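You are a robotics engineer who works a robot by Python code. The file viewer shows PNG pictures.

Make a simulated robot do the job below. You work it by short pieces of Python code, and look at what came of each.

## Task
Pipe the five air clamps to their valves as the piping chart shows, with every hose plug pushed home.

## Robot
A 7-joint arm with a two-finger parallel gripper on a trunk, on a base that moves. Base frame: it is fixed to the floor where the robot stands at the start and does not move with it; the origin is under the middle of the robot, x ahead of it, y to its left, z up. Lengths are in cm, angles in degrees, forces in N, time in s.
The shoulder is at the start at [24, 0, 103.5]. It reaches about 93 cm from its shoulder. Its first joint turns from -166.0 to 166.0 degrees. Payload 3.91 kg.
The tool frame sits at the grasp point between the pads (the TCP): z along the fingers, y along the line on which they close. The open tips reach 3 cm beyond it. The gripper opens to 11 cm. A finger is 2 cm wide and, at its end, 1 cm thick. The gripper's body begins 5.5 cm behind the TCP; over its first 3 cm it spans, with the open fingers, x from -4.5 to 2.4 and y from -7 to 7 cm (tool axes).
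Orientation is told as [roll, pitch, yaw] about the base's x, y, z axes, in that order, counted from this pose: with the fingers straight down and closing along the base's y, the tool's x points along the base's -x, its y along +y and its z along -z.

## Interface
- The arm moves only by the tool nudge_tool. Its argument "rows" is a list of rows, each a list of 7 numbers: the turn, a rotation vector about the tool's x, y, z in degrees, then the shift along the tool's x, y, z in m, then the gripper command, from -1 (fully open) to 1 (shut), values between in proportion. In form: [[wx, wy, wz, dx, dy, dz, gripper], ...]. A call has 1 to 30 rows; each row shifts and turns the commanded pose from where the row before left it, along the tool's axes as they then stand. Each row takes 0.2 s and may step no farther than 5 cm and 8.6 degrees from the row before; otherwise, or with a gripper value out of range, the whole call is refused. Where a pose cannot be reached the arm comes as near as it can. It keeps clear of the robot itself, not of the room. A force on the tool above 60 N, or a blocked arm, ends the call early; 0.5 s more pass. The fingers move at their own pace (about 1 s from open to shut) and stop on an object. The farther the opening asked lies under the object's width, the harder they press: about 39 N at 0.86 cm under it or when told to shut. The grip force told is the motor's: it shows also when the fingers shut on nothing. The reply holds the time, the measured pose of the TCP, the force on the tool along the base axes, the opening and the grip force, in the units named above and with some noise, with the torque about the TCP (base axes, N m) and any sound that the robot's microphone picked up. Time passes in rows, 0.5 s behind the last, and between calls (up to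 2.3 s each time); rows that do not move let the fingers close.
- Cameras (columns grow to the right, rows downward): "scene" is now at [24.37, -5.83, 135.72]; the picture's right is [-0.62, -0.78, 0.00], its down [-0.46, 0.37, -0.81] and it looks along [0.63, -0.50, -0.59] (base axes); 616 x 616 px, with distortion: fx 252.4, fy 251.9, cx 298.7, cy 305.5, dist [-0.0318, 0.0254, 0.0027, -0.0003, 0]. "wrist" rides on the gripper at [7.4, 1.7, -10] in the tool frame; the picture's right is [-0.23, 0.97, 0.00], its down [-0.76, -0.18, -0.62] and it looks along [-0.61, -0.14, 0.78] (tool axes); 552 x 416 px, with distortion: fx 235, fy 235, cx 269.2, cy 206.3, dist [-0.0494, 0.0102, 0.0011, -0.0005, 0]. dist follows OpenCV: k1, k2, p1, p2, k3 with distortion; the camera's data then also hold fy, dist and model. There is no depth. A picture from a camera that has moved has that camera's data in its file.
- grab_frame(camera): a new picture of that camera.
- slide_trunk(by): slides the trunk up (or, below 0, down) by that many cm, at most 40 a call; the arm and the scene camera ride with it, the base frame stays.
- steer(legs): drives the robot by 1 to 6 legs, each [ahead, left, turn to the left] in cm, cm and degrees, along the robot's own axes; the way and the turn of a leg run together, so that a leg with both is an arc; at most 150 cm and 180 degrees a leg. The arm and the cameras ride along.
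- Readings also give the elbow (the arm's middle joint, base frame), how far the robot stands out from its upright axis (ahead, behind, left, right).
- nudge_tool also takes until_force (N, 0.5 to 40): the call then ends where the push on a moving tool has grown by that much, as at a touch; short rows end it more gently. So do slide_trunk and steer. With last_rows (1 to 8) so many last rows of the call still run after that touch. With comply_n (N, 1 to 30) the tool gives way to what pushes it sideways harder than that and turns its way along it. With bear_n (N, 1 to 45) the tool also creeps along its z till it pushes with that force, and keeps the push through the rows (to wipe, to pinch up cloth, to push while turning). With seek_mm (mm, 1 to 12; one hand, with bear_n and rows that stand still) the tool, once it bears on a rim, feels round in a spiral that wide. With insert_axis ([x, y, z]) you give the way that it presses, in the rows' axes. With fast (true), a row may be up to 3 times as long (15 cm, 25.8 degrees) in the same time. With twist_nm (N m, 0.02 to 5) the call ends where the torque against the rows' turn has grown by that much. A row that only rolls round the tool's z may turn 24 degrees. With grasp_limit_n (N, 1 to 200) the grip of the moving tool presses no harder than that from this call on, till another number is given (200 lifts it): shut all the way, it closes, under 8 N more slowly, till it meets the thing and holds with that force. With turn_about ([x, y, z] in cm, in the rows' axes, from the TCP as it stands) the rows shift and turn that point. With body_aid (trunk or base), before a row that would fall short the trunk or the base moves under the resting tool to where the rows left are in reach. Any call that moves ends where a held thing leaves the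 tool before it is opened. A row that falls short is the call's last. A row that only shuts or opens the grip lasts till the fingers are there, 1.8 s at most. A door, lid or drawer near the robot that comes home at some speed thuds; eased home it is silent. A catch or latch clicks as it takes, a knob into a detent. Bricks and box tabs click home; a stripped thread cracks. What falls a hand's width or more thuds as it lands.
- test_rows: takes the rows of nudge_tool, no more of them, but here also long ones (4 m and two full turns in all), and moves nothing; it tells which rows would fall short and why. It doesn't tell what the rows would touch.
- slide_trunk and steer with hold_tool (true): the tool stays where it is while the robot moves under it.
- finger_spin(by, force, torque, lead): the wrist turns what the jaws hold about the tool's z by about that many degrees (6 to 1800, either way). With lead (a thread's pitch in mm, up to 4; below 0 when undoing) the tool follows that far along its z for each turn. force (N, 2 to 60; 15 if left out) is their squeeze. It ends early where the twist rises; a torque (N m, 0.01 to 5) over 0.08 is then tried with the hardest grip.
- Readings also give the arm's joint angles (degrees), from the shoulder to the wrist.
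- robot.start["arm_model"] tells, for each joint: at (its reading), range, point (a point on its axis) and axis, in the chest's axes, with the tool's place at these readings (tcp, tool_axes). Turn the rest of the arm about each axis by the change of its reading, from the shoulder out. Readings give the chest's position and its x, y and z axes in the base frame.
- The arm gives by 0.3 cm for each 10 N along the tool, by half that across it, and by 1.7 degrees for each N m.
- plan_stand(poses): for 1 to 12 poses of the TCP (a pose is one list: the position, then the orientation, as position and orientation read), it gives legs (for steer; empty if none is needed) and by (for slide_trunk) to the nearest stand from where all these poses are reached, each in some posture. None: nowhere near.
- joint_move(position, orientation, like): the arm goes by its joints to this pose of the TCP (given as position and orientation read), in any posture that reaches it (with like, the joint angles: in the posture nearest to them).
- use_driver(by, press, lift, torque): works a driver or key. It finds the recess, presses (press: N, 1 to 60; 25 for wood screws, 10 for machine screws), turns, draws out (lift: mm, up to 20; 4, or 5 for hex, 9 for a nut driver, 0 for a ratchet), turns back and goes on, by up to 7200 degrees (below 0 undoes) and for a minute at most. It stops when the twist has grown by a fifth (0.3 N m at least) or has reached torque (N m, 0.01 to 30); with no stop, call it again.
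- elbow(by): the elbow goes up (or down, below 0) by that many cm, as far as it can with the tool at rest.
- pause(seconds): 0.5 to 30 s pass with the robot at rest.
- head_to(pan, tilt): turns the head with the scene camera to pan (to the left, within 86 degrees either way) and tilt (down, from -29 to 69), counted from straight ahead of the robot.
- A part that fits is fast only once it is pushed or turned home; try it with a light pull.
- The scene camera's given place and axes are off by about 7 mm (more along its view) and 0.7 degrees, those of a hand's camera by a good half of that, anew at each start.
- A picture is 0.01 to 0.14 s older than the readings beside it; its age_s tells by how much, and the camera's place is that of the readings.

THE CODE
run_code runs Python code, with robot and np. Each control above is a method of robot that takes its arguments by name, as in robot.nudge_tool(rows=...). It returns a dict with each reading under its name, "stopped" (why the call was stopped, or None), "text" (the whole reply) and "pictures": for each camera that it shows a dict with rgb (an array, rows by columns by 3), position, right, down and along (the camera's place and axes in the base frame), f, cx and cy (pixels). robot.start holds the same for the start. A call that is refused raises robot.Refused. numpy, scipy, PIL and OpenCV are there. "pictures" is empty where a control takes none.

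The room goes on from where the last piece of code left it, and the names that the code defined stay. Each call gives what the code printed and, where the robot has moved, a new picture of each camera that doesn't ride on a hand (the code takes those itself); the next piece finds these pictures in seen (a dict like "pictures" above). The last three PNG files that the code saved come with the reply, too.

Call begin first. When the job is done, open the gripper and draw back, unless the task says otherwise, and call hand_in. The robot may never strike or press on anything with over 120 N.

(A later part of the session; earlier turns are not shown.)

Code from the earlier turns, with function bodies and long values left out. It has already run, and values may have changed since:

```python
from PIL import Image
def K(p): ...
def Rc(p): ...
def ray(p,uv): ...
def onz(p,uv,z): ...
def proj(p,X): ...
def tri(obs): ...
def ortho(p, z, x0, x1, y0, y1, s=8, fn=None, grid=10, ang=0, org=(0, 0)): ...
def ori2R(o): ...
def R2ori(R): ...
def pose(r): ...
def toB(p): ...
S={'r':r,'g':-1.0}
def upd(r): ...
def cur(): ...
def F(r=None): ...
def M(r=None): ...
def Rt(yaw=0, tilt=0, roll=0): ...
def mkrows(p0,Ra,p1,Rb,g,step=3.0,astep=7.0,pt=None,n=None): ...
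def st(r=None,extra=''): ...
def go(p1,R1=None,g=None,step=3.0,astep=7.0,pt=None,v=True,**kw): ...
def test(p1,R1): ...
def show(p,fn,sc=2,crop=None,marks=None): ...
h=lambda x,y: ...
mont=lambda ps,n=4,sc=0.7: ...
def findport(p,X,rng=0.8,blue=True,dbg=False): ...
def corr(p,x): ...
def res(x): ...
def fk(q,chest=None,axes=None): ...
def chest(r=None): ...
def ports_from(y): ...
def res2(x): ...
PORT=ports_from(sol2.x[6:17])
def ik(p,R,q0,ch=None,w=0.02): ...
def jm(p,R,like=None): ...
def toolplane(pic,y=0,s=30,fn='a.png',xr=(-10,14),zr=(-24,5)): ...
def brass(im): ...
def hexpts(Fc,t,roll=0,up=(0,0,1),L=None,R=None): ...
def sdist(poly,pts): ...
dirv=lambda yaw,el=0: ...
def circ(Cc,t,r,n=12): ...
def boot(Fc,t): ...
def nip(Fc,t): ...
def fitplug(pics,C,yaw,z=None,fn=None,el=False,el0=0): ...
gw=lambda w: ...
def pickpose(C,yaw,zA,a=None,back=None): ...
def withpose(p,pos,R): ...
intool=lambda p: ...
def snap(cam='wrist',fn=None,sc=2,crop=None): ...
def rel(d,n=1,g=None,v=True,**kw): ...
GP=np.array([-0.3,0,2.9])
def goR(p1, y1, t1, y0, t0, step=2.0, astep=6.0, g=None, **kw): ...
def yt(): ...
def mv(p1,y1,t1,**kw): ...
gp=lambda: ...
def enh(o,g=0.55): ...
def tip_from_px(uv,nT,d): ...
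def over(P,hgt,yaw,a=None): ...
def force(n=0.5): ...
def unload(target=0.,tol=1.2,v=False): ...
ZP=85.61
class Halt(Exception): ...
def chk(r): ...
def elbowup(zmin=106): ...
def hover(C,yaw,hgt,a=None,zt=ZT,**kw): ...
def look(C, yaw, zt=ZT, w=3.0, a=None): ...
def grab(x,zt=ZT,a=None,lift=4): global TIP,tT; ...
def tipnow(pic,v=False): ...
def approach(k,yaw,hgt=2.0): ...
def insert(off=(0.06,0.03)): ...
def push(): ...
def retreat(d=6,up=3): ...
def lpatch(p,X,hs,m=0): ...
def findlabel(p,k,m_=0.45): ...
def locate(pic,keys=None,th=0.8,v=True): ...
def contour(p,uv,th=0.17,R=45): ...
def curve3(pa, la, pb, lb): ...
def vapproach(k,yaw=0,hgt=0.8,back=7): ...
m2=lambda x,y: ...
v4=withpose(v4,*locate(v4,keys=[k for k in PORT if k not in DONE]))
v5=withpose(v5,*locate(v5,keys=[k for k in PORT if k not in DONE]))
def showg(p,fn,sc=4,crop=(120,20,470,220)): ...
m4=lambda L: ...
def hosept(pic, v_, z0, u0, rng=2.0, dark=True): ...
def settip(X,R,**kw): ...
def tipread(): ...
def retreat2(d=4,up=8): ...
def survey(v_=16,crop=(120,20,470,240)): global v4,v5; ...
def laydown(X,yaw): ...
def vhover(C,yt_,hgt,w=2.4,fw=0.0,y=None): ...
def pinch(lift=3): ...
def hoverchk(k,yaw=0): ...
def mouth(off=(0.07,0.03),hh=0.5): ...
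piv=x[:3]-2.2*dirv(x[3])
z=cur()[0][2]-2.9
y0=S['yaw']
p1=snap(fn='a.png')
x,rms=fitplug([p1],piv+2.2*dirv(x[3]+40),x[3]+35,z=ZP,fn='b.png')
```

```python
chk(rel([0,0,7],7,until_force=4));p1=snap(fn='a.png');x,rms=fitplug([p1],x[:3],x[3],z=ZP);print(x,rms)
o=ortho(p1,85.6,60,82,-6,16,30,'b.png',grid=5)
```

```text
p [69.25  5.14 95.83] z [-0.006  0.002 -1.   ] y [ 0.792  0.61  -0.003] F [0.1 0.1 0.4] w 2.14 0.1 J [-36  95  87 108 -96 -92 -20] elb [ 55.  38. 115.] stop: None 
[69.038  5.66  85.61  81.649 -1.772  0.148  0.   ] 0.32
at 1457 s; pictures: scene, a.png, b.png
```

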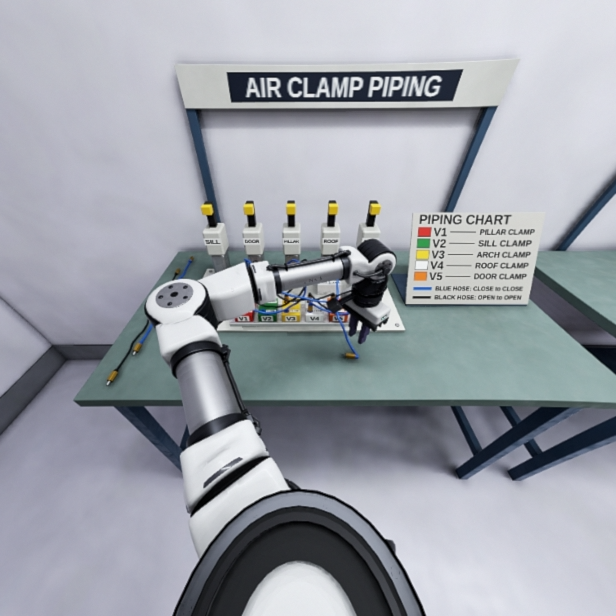

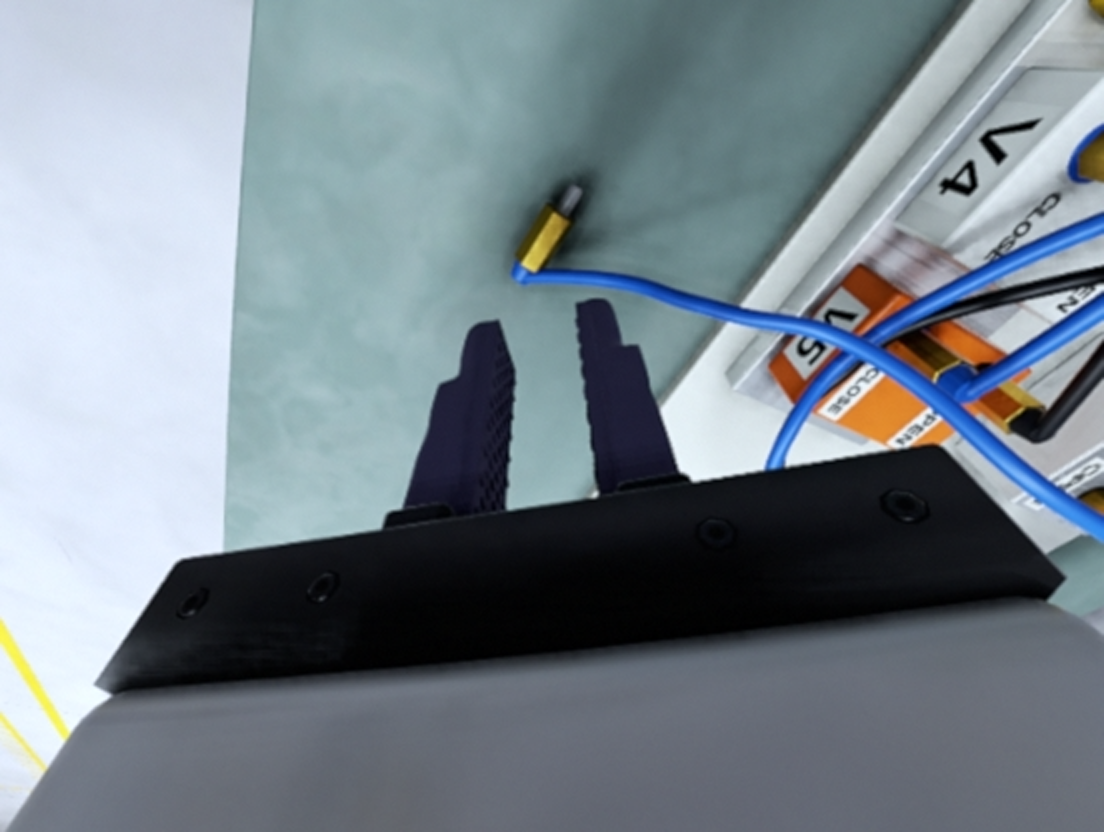

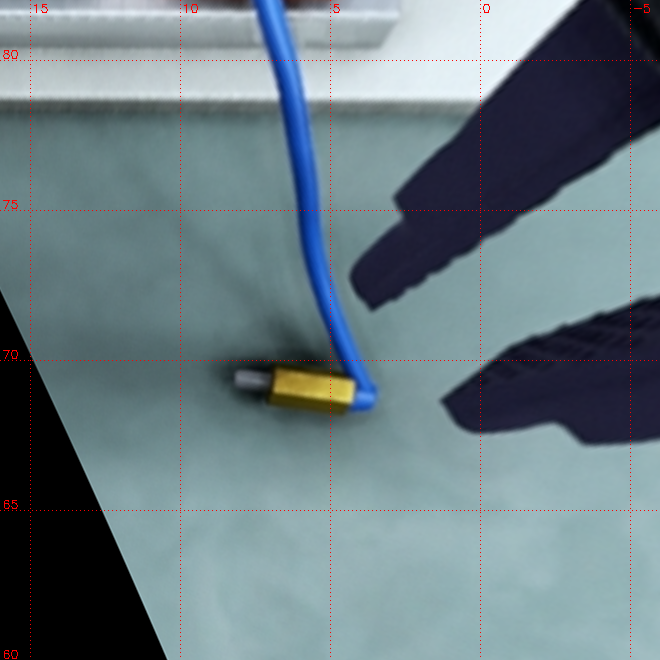

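```python
vhover(x[:3],x[3],3.0,w=2.2,fw=2.2);p1=snap();x,rms=fitplug([p1],x[:3],x[3],z=ZP);print(x,rms)
vhover(x[:3],x[3],1.5,w=2.2,fw=2.2);chk(rel([0,0,85.3-(cur()[0][2]-3)],8,until_force=3,v=False));ps=[snap()]
piv=x[:3]-2.0*dirv(x[3]);z=cur()[0][2]-2.9;y0=S['yaw']
for d in (15,30,45,60):
    X=piv+3.9*dirv(x[3]+d);X[2]=z
    chk(mv(X+Rt(y0+d,0)@np.array([-0.3,0,0]),y0+d,0,step=0.35,astep=4,until_force=4))
    if d in(30,60):ps.append(snap())
Image.fromarray(np.hstack([show(q,None,3,(190,90,370,250)) for q in ps])).save('a.png')
x,rms=fitplug([ps[-1]],piv+2.2*dirv(x[3]+50),x[3]+45,z=ZP);print(x,rms)
```

```text
p [69.32  7.83 91.15] z [-0.001 -0.005 -1.   ] y [ 0.989 -0.146  0.   ] F [-0.5  0.2 -0.2] w 2.14 0.1 J [-40  91  91 110 -91 -89  28] elb [ 54.  41. 112.] stop: None err [ 0.03 -0.01  0.15]
[69.017  5.386 85.61  80.855  0.418  0.863 -0.   ] 0.41
p [69.28  7.59 89.4 ] z [-0.001  0.005 -1.   ] y [ 0.988 -0.155 -0.002] F [ 0.1 -0.4  0.4] w 2.14 0.0 J [-39  90  92 110 -89 -88  28] elb [ 54.  40. 111.] stop: None err [-0.01  0.02 -0.1 ]
p [68.35  7.33 88.3 ] z [ 0.005 -0.001 -1.   ] y [0.995 0.101 0.005] F [-0.9 -0.2 -0.1] w 2.14 0.0 J [-39  90  93 112 -89 -87  12] elb [ 54.  41. 111.] stop: None err [ 0.05  0.04 -0.06]
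p [67.31  6.77 88.51] z [-0.002 -0.001 -1.   ] y [ 0.935  0.353 -0.002] F [ 0.6  0.2 -0.5] w 2.14 0.2 J [-40  90  93 113 -89 -88  -4] elb [ 54.  40. 111.] stop: None err [-0.   -0.29  0.15]
p [66.36  6.71 88.24] z [ 0.  0. -1.] y [0.81  0.586 0.   ] F [-0.1  0.7  0.1] w 2.14 0.0 J [-40  90  93 115 -89 -87 -21] elb [ 54.  41. 110.] stop: None err [-0.06  0.14 -0.12]
p [65.78  5.81 88.25] z [ 0.  0. -1.] y [0.628 0.778 0.   ] F [ 0.1 -0.1 -0.4] w 2.14 0.1 J [-39  88  93 116 -87 -88 -38] elb [ 54.  40. 110.] stop: None err [ 0.11 -0.07 -0.11]
[ 66.715   4.399  85.61  109.035  52.223   0.745   0.   ] 0.9
at 1468 s; pictures: scene, a.png
```

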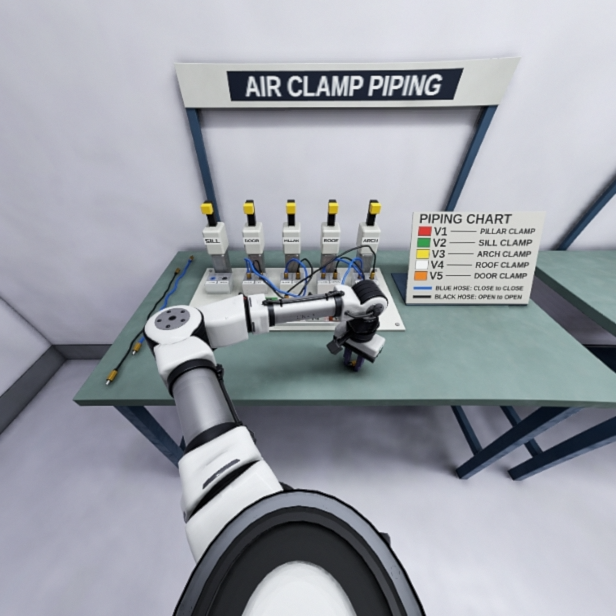

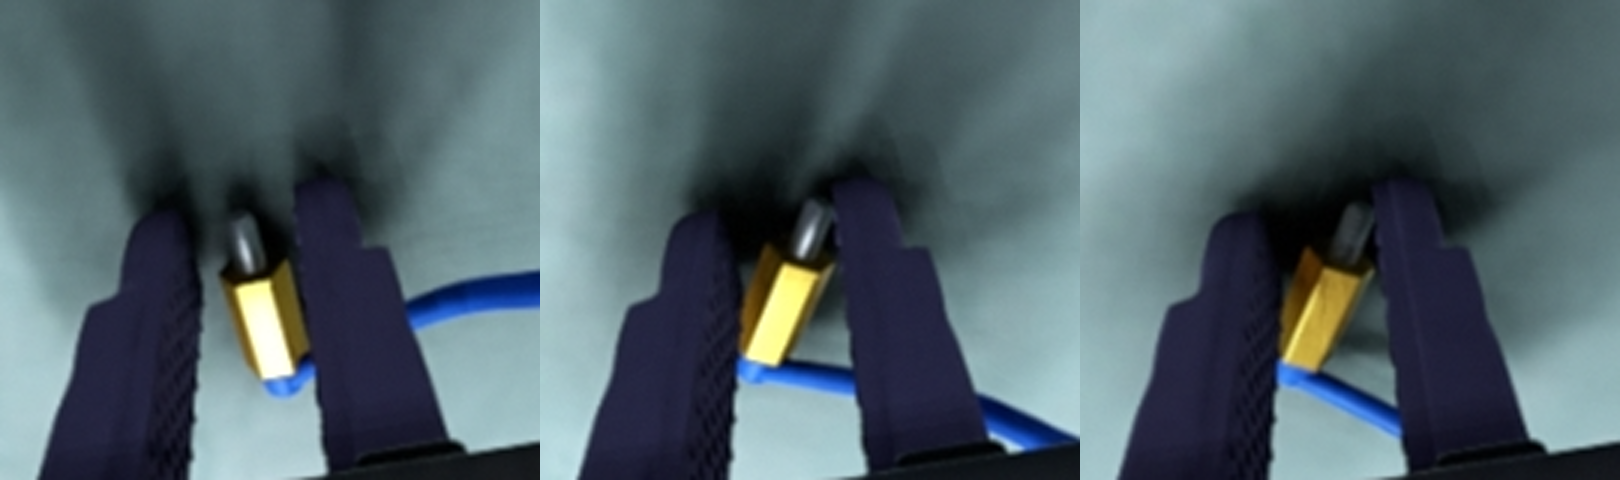

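```python
chk(rel([0,0,3],4,until_force=4,v=False));p1=snap();x,rms=fitplug([p1],x[:3],x[3],z=ZP);print(x,rms)
vhover(x[:3],x[3],2.2,w=2.3,fw=0.6);p1=snap(fn='a.png');x,rms=fitplug([p1],x[:3],x[3],z=ZP);print(x,rms)
vhover(x[:3],x[3],1.6,w=2.3,fw=0.6);pinch(1.5)
laydown([63,2],-15)
p1=snap(fn='a.png');x,rms=fitplug([p1],np.array([63.6,2,ZP]),165,z=ZP);print(x,rms)
```

```text
[ 66.788   4.457  85.61  107.356  -1.674   0.658   0.   ] 0.37
p [66.44  5.05 90.16] z [ 0.  0. -1.] y [0.957 0.291 0.   ] F [-0.8 -0.3  0.5] w 2.26 0.1 J [-37  90  91 114 -90 -89  -3] elb [ 55.  39. 111.] stop: None err [-0.1   0.04 -0.04]
[ 66.699   4.439  85.61  108.228   2.867   1.216   0.   ] 0.52
p [66.48  4.98 89.51] z [ 0.  0. -1.] y [0.948 0.319 0.   ] F [-1.5 -0.4  1.2] w 2.26 0.1 J [-37  90  92 114 -89 -89  -5] elb [ 55.  39. 111.] stop: None err [ 0.04 -0.   -0.09]
touch 85.02 True
p [66.42  4.92 89.44] z [ 0.  0. -1.] y [0.948 0.319 0.   ] F [-0.1  0.2 -0.4] w 1.34 39.1 J [-37  89  91 114 -89 -89  -5] elb [ 55.  39. 111.] stop: None 
p [62.77  2.13 89.08] z [-0.     0.006 -1.   ] y [0.257 0.966 0.005] F [ 0.2 -0.1  0.3] w 1.34 39.5 J [-34  87  92 119 -86 -90 -69] elb [ 56.  38. 110.] stop: None err [0.06 0.05 0.03]
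down 85.03 True
[ 63.278   2.127  85.61  165.684   0.566   1.013   0.   ] 0.34
at 1487 s; pictures: scene, a.png
```

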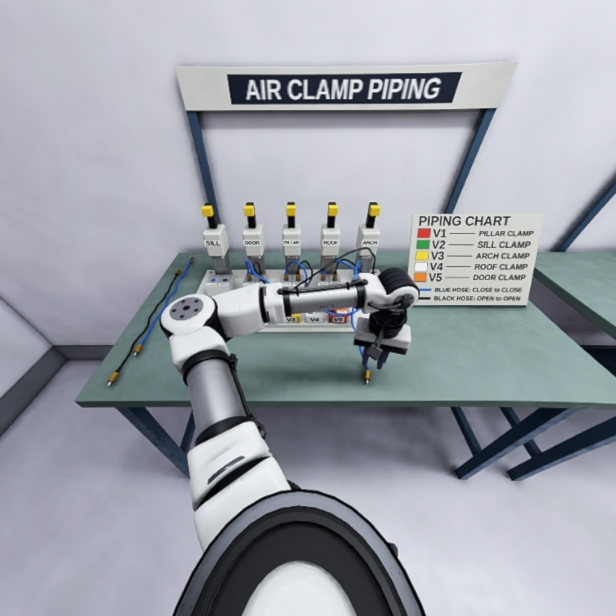

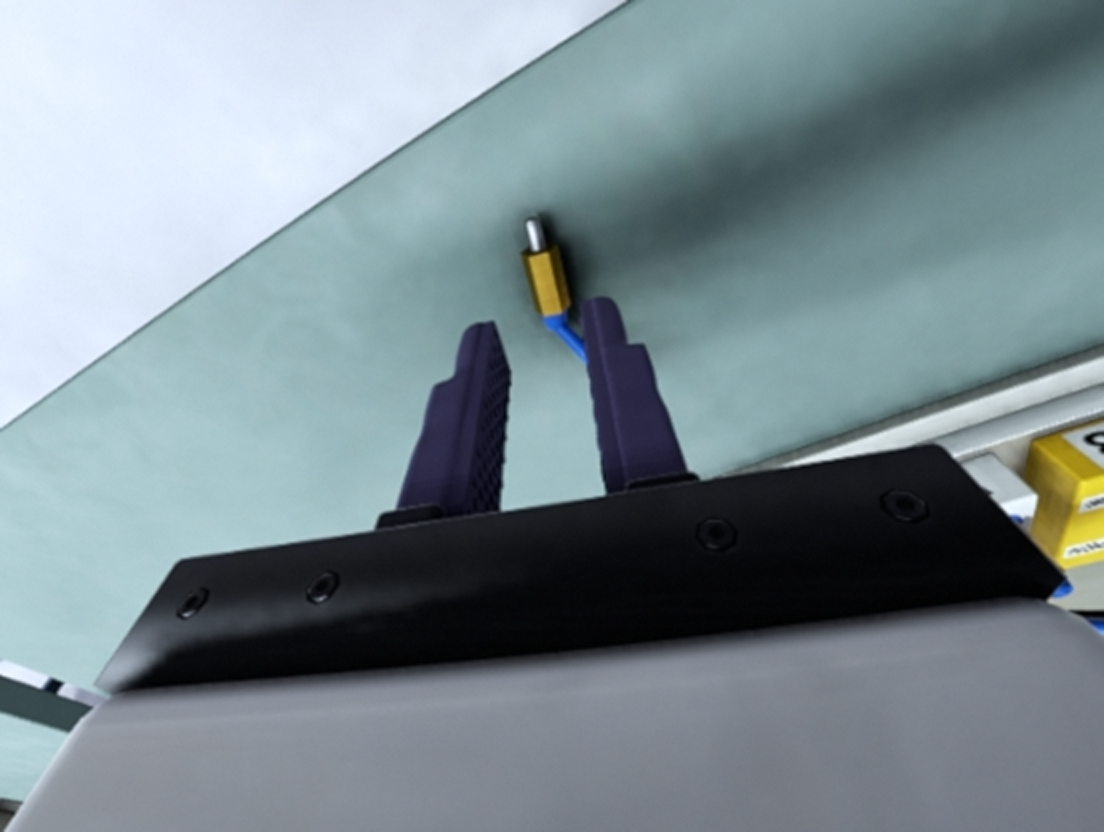

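```python
x=look(x[:3],x[3],w=2.4);grab(x)
```

```text
p [65.37  1.67 94.86] z [-0.686  0.168 -0.708] y [ 0.245  0.97  -0.007] F [0.4 0.  0.8] w 2.45 0.0 J [ -18   85   92   79 -121 -116  -55] elb [ 59.  28. 112.] stop: None err [0.24 0.02 0.03]
fit1 [ 63.282   2.165  85.61  165.315   1.154   0.174  -0.   ] 0.17
p [65.06  1.87 90.32] z [-0.685  0.18  -0.706] y [ 0.254  0.967 -0.   ] F [0.4 0.3 0.8] w 2.45 0.0 J [ -17   86   99   79 -121 -111  -50] elb [ 59.  28. 111.] stop: None err [-0.07  0.19 -0.01]
fit2 [ 63.178   2.266  85.61  166.4     1.711   0.344  -0.   ] 0.25
touch A [63.58   1.918 84.922] True
in tool [0.706 0.035 3.843] [0.707 0.016 0.707] roll 3.0 0.29
p [65.19  1.66 91.97] z [-0.686  0.172 -0.707] y [0.241 0.97  0.001] F [-0.1 -0.8 -0.2] w 1.35 38.4 J [ -17   92  104   79 -128 -108  -49] elb [ 60.  27. 114.] stop: None
at 1496 s; pictures: scene, b.png
```

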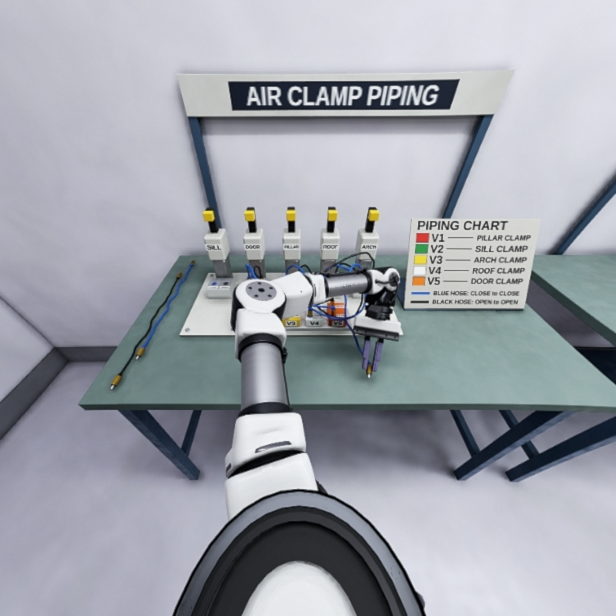

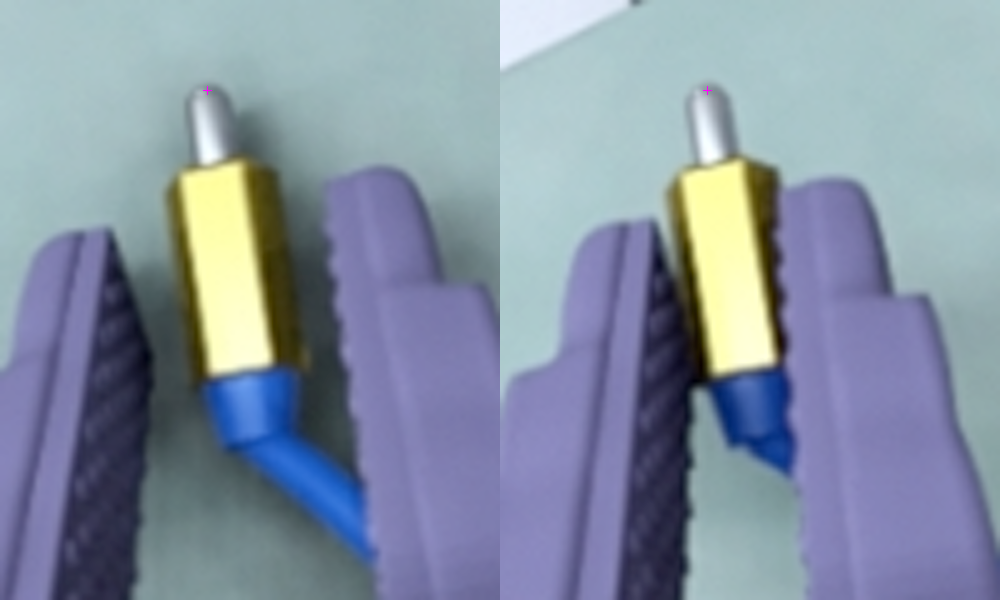

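```python
chk(mv([66,8,101],-5,-10,step=1.5,until_force=5))
chk(mv([74,20,107],0,20,step=1.5,until_force=5))
P=PORT['V3b'];p_,R_=over(P+[2.0,0,0],11.5,0)
chk(mv(p_+R_@GP,0,45,step=1.2,until_force=5));elbowup()
b=snap(fn='a.png');a=snap('scene');show(a,'b.png',3,(200,170,500,430))
p_,R_=over(P+[2.1,0,0],6,0);chk(go(p_,R_,step=0.6,until_force=5));b0=snap(fn='c.png')
```

```text
p [ 65.97   7.86 103.71] z [-0.175  0.012 -0.985] y [ 0.08   0.997 -0.002] F [-0.4 -1.   0. ] w 1.35 38.8 J [ -40  109   89  108 -117  -90  -62] elb [ 52.  40. 126.] stop: None err [-0.24 -0.12 -0.2 ]
p [ 72.72  20.03 109.64] z [ 0.342 -0.    -0.94 ] y [0.009 1.    0.003] F [-0.2  0.3  0.6] w 1.35 39.1 J [-61 108  78 115 -95 -82 -57] elb [ 43.  48. 126.] stop: None err [-0.01  0.03  0.02]
p [ 82.22  23.81 106.83] z [ 0.708 -0.002 -0.706] y [ 0.001  1.    -0.002] F [-0.5  0.3 -0.3] w 1.35 38.4 J [-64 102  86 115 -64 -62 -63] elb [ 43.  50. 122.] stop: None err [0.11 0.01 0.15]
p [ 82.09  23.9  101.1 ] z [ 0.708  0.006 -0.706] y [-0.005  1.     0.004] F [-0.3 -0.5 -0.4] w 1.35 39.0 J [-63  97  92 117 -55 -61 -66] elb [ 43.  50. 118.] stop: None err [-0.11  0.1  -0.08] 0.39
at 1516 s; pictures: scene, a.png, b.png, c.png
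```

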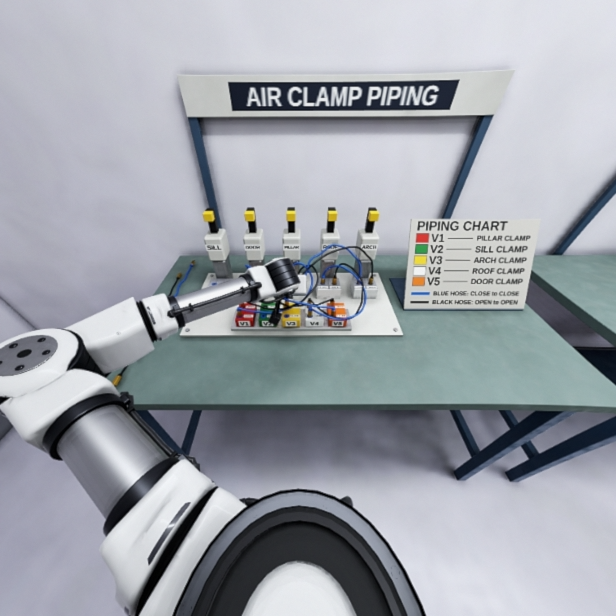

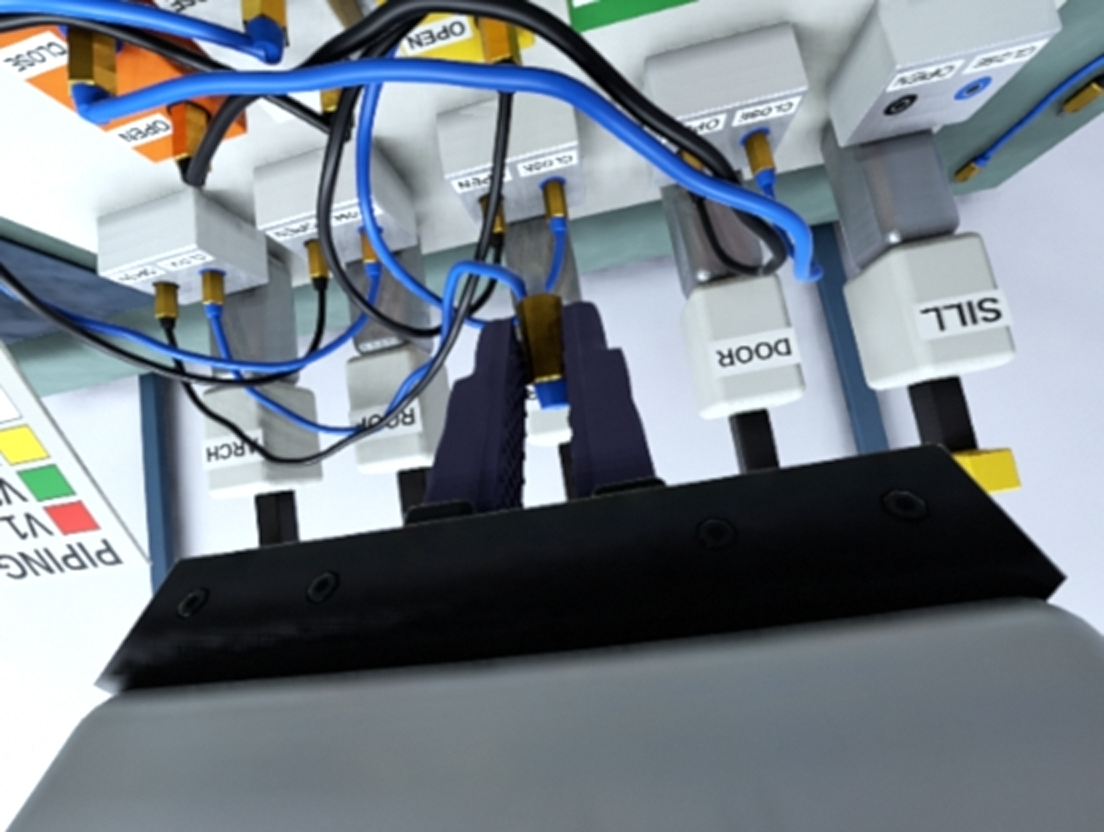

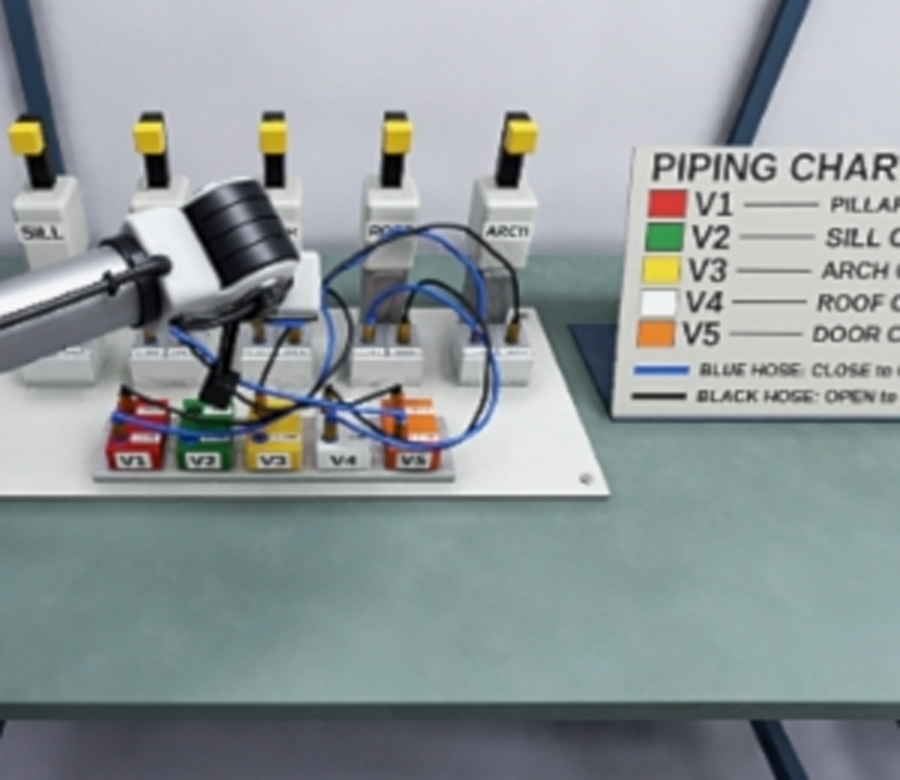

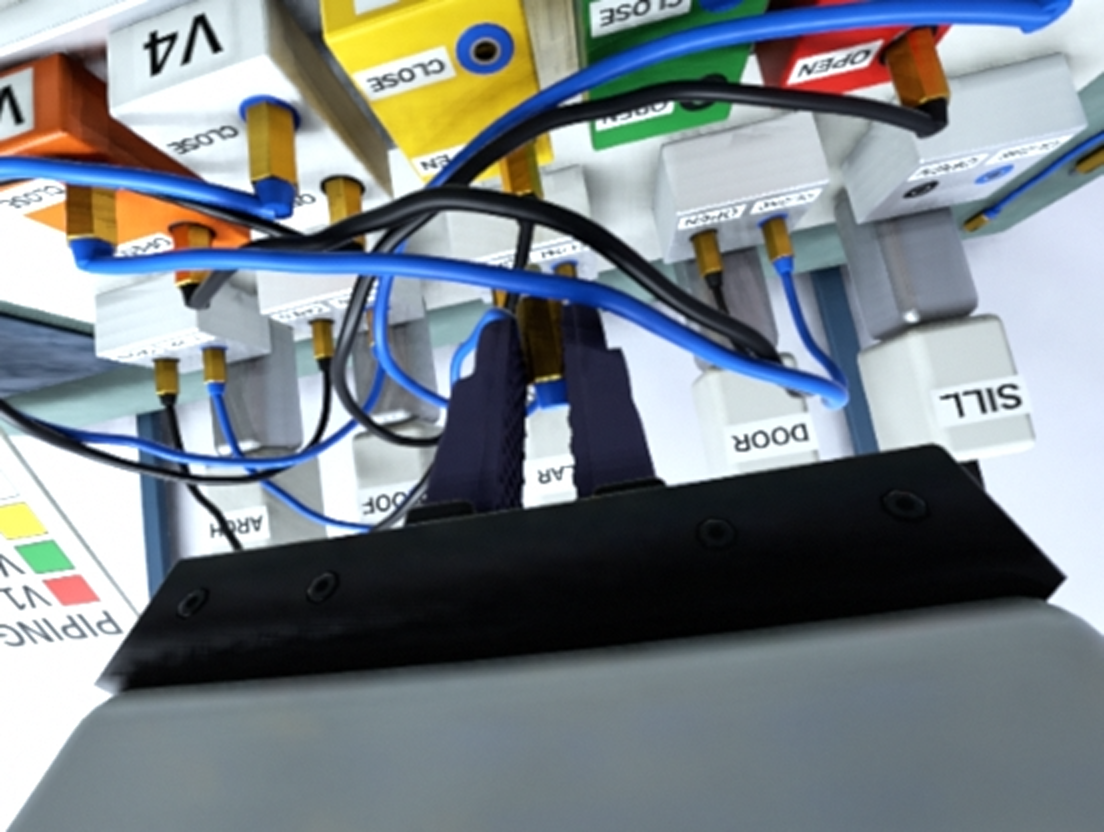

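```python
p_,R_=over(P+[2.0,0,0],1.2,0);chk(go(p_,R_,step=0.4,until_force=5));b0=snap(fn='c.png')
p_,R_=over(P+[0.1,0,0],1.0,0);chk(go(p_,R_,step=0.3,until_force=5));hoverchk('V3b');show(b0,'c.png')
```

```text
p [82.12 23.7  96.43] z [ 0.71   0.001 -0.705] y [0.001 1.    0.002] F [-0.2 -0.   0.1] w 1.35 39.6 J [-62  93  97 116 -48 -59 -68] elb [ 44.  51. 116.] stop: None err [ 0.02 -0.1   0.05] 0.25
p [80.32 23.79 96.34] z [ 0.702 -0.007 -0.712] y [ 0.002  1.    -0.007] F [ 1.5 -0.6 -0.5] w 1.35 38.9 J [-64  94  97 120 -48 -60 -70] elb [ 43.  51. 116.] stop: None err [ 0.12 -0.01  0.16] 0.60
locate LV1b:0.83 LV1k:0.81 LV3b:0.85 LV4b:0.78 d [ 0.06  0.01 -0.07] [-0.02 -0.01 -0.01] maxres 0.0
tip [ 0.251 -0.041  1.069] F [ 1.454 -0.62  -0.5  ]
at 1521 s; pictures: scene, b.png, a.png, c.png
```

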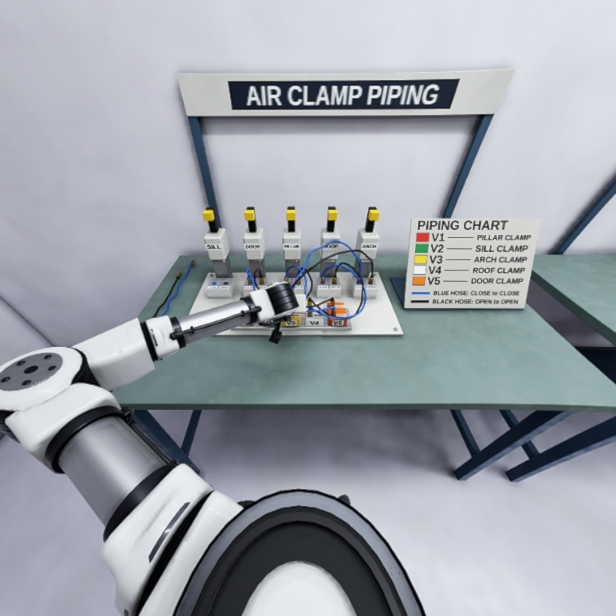

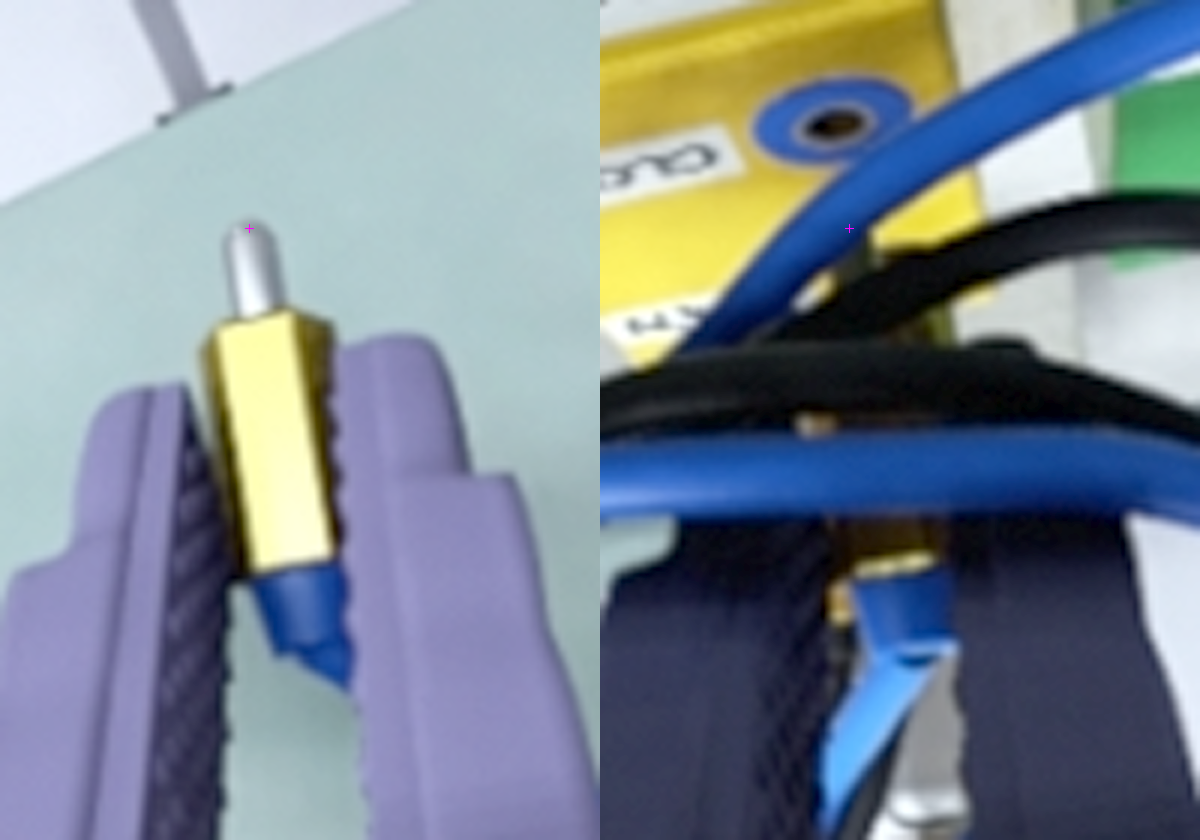

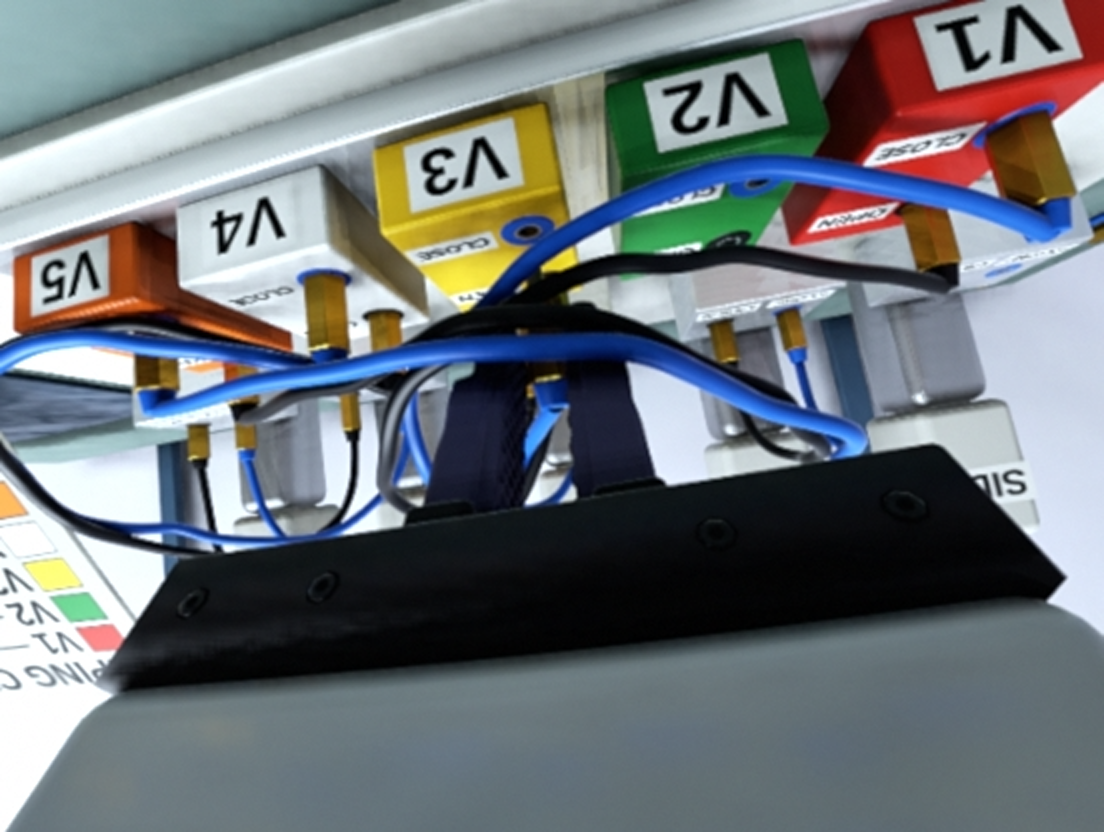

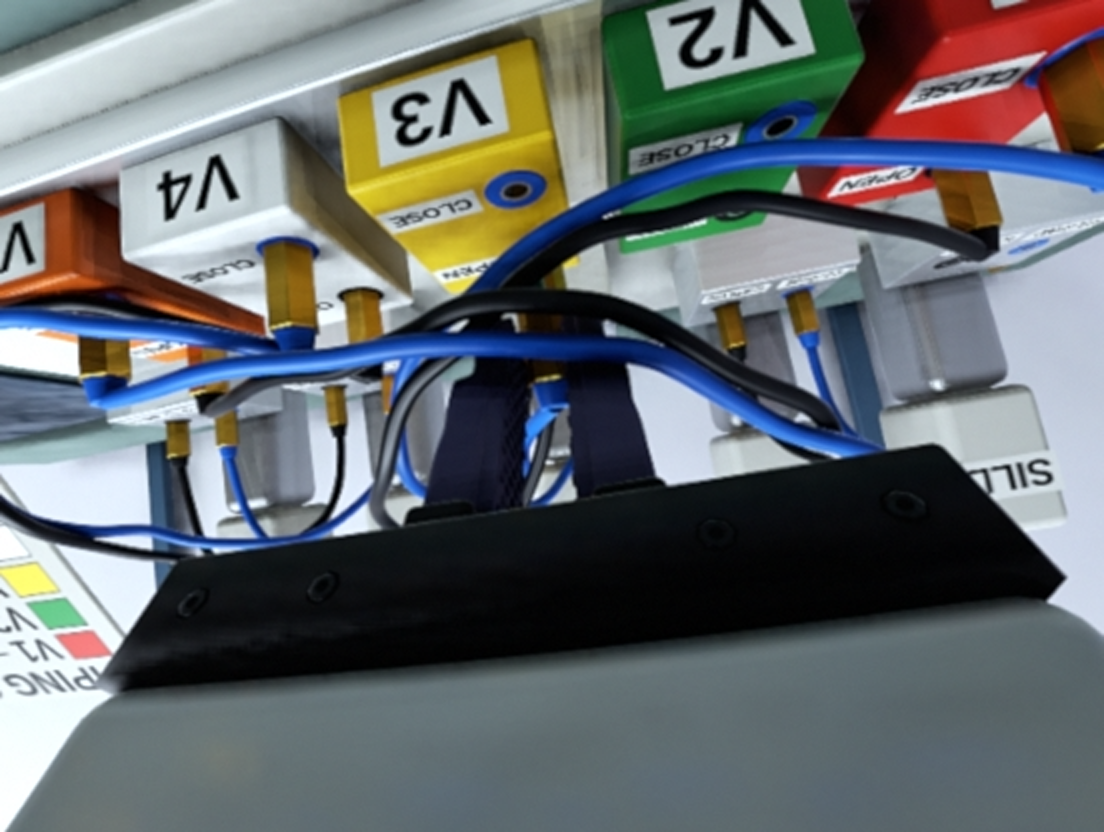

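```python
mouth()
```

```text
locate LV1b:0.79 LV1k:0.78 LV3b:0.80 LV4b:0.76 d [-0.03 -0.01  0.03] [-0.02 -0.01 -0.01] maxres 0.2
[ 0.125 -0.002  0.508] [0.157 0.006 0.473] [ 0.536 -1.79  -0.1  ]
locate LV1b:0.79 LV1k:0.78 LV3b:0.80 LV4b:0.76 d [-0.03 -0.01  0.03] [-0.02 -0.01 -0.01] maxres 0.2
[ 0.125 -0.002  0.508] [0.157 0.006 0.473] [ 0.536 -1.79  -0.1  ]
at 1522 s; pictures: scene, a.png, b.png
```

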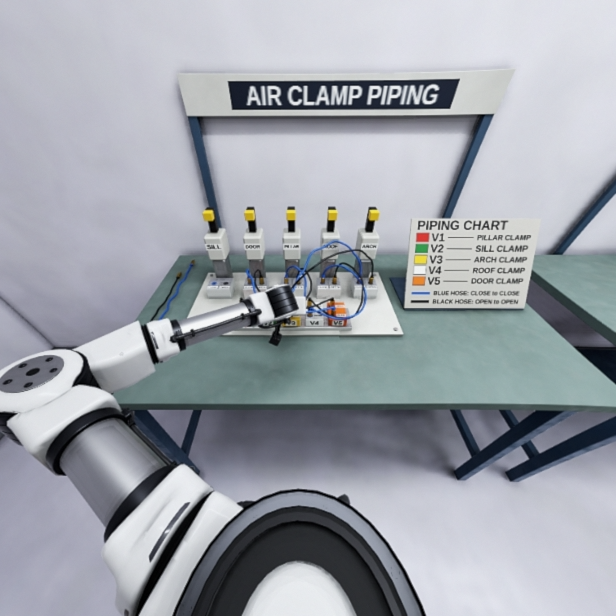

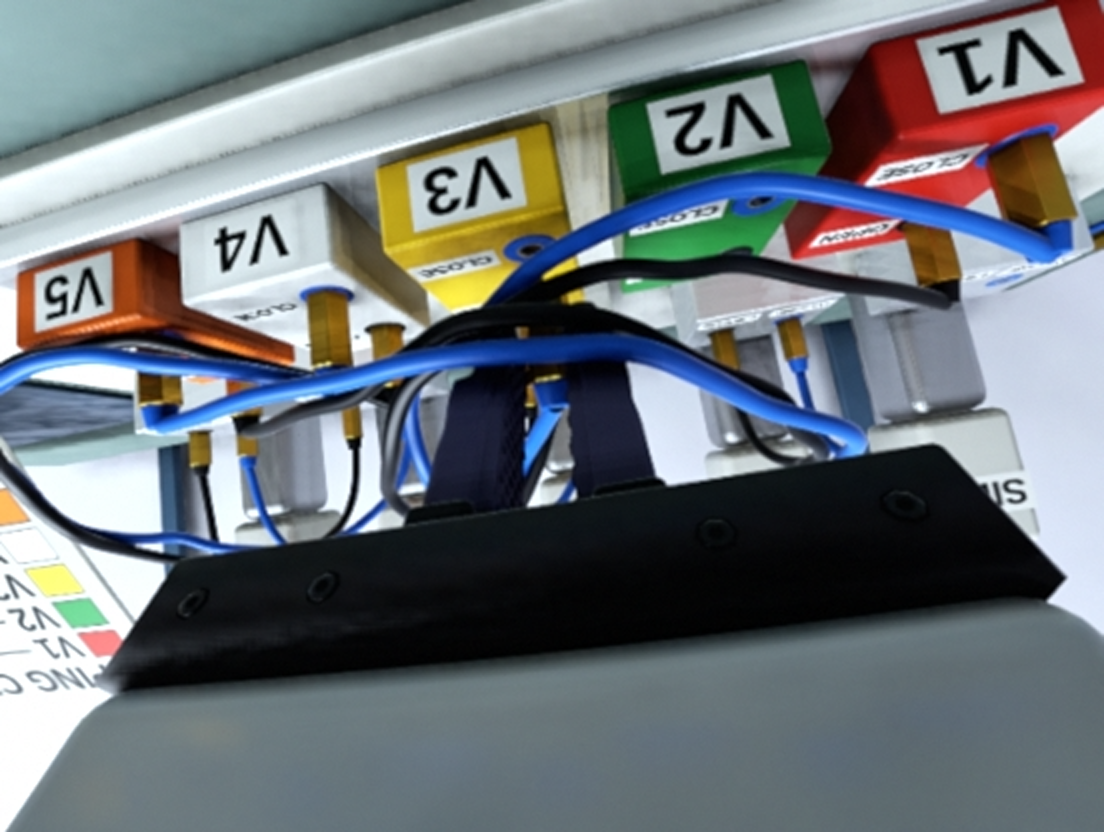

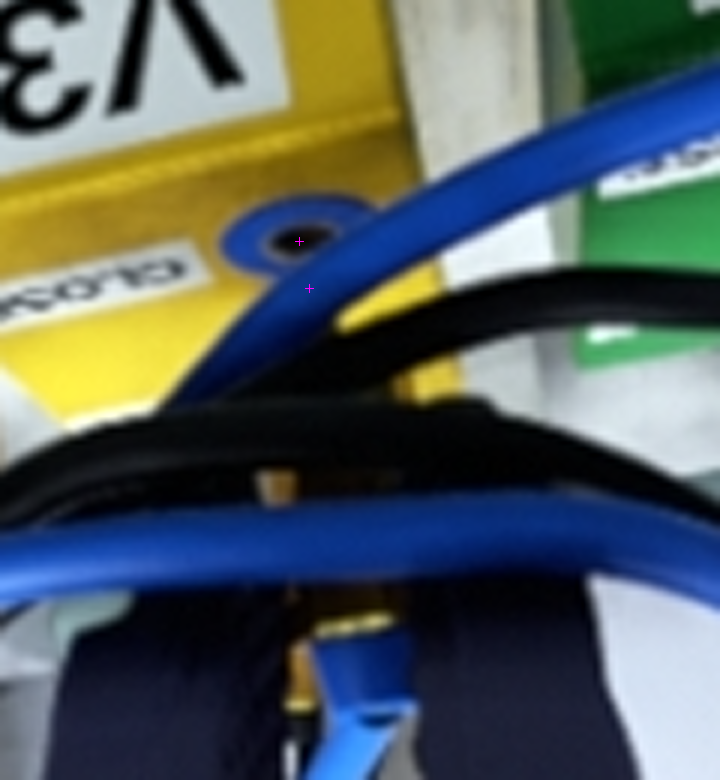

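```python
insert(off=(0.07,0.03));retreat2()
```

```text
at mouth [-0.069  0.023  0.382]
at mouth [0.001 0.012 0.447]
first touch [ 0.171  0.031 -0.417] [ 1.316 -0.589  0.2  ]
  push [ 3.6 -1.   5.6] -0.67
  push [ 2.8  0.5 12.8] -0.75
HEARD snap
  push [-0.1  0.7 11.6] -1.35
  push [ 0.5  0.8 16.1] -1.28
pushed [ 0.106  0.072 -1.303]
pull [-1.699  0.821 -3.5  ] [-0.027 -0.049 -1.341]
Traceback (most recent call last):
  File "code134", line 1, in <module>
    insert(off=(0.07,0.03));retreat2()
                            ~~~~~~~~^^
  File "code81", line 4, in retreat2
    chk(rel(-z*d+[0,0,.5],5,until_force=4,v=False));chk(rel(-3*a+[0,0,up],7,until_force=4));return snap(fn='a.png')
    ~~~^^^^^^^^^^^^^^^^^^^^^^^^^^^^^^^^^^^^^^^^^^^^
  File "code32", line 6, in chk
    if r['stopped']: raise Halt(r['stopped'])
                     ^^^^^^^^^^^^^^^^^^^^^^^^
Halt: stopped in row 3: the force on the tool changed by as much as was asked; the commanded pose now lies on the row's line, as far along as the tool got
at 1540 s; pictures: scene, b.png
```

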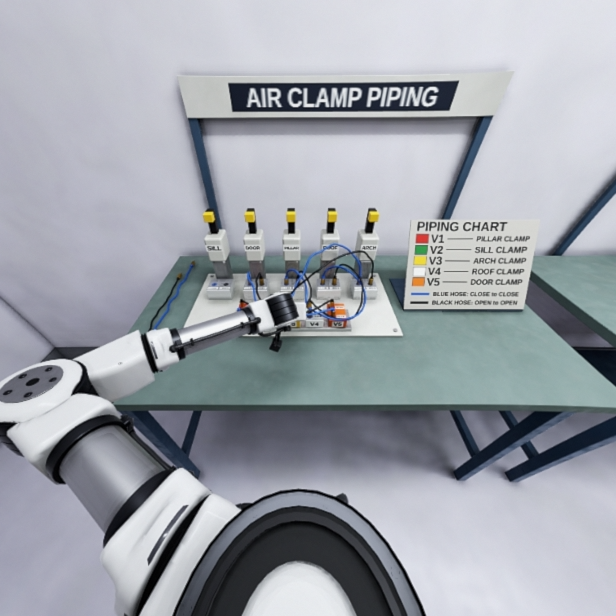

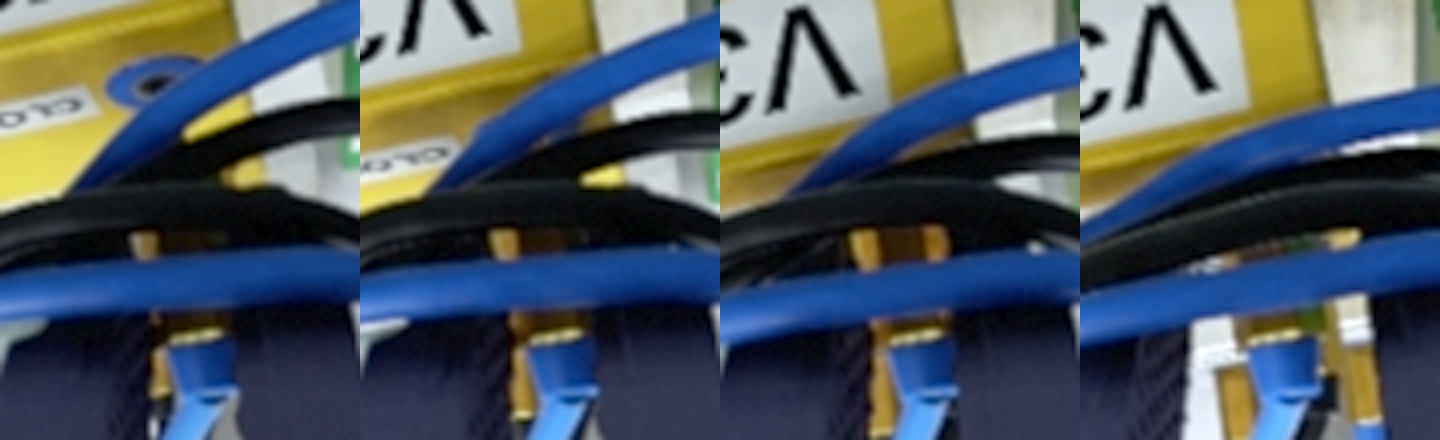

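```python
st();print(force());b=snap(fn='a.png');a=snap('scene');show(a,'b.png',4,(220,230,400,370))
```

```text
p [79.13 23.77 95.08] z [ 0.707 -0.004 -0.707] y [-0.004  1.    -0.01 ] F [ 3.5 -2.3  1. ] w 2.76 0.1 J [-66  91  98 122 -44 -61 -71] elb [ 42.  51. 115.] stop: stopped in row 3: the force on the tool changed by as much as was asked; the commanded pose now lies on the row's line, as far along as the tool got 
[ 2.787 -2.736  0.1  ]
at 1540 s; pictures: scene, a.png, b.png
```

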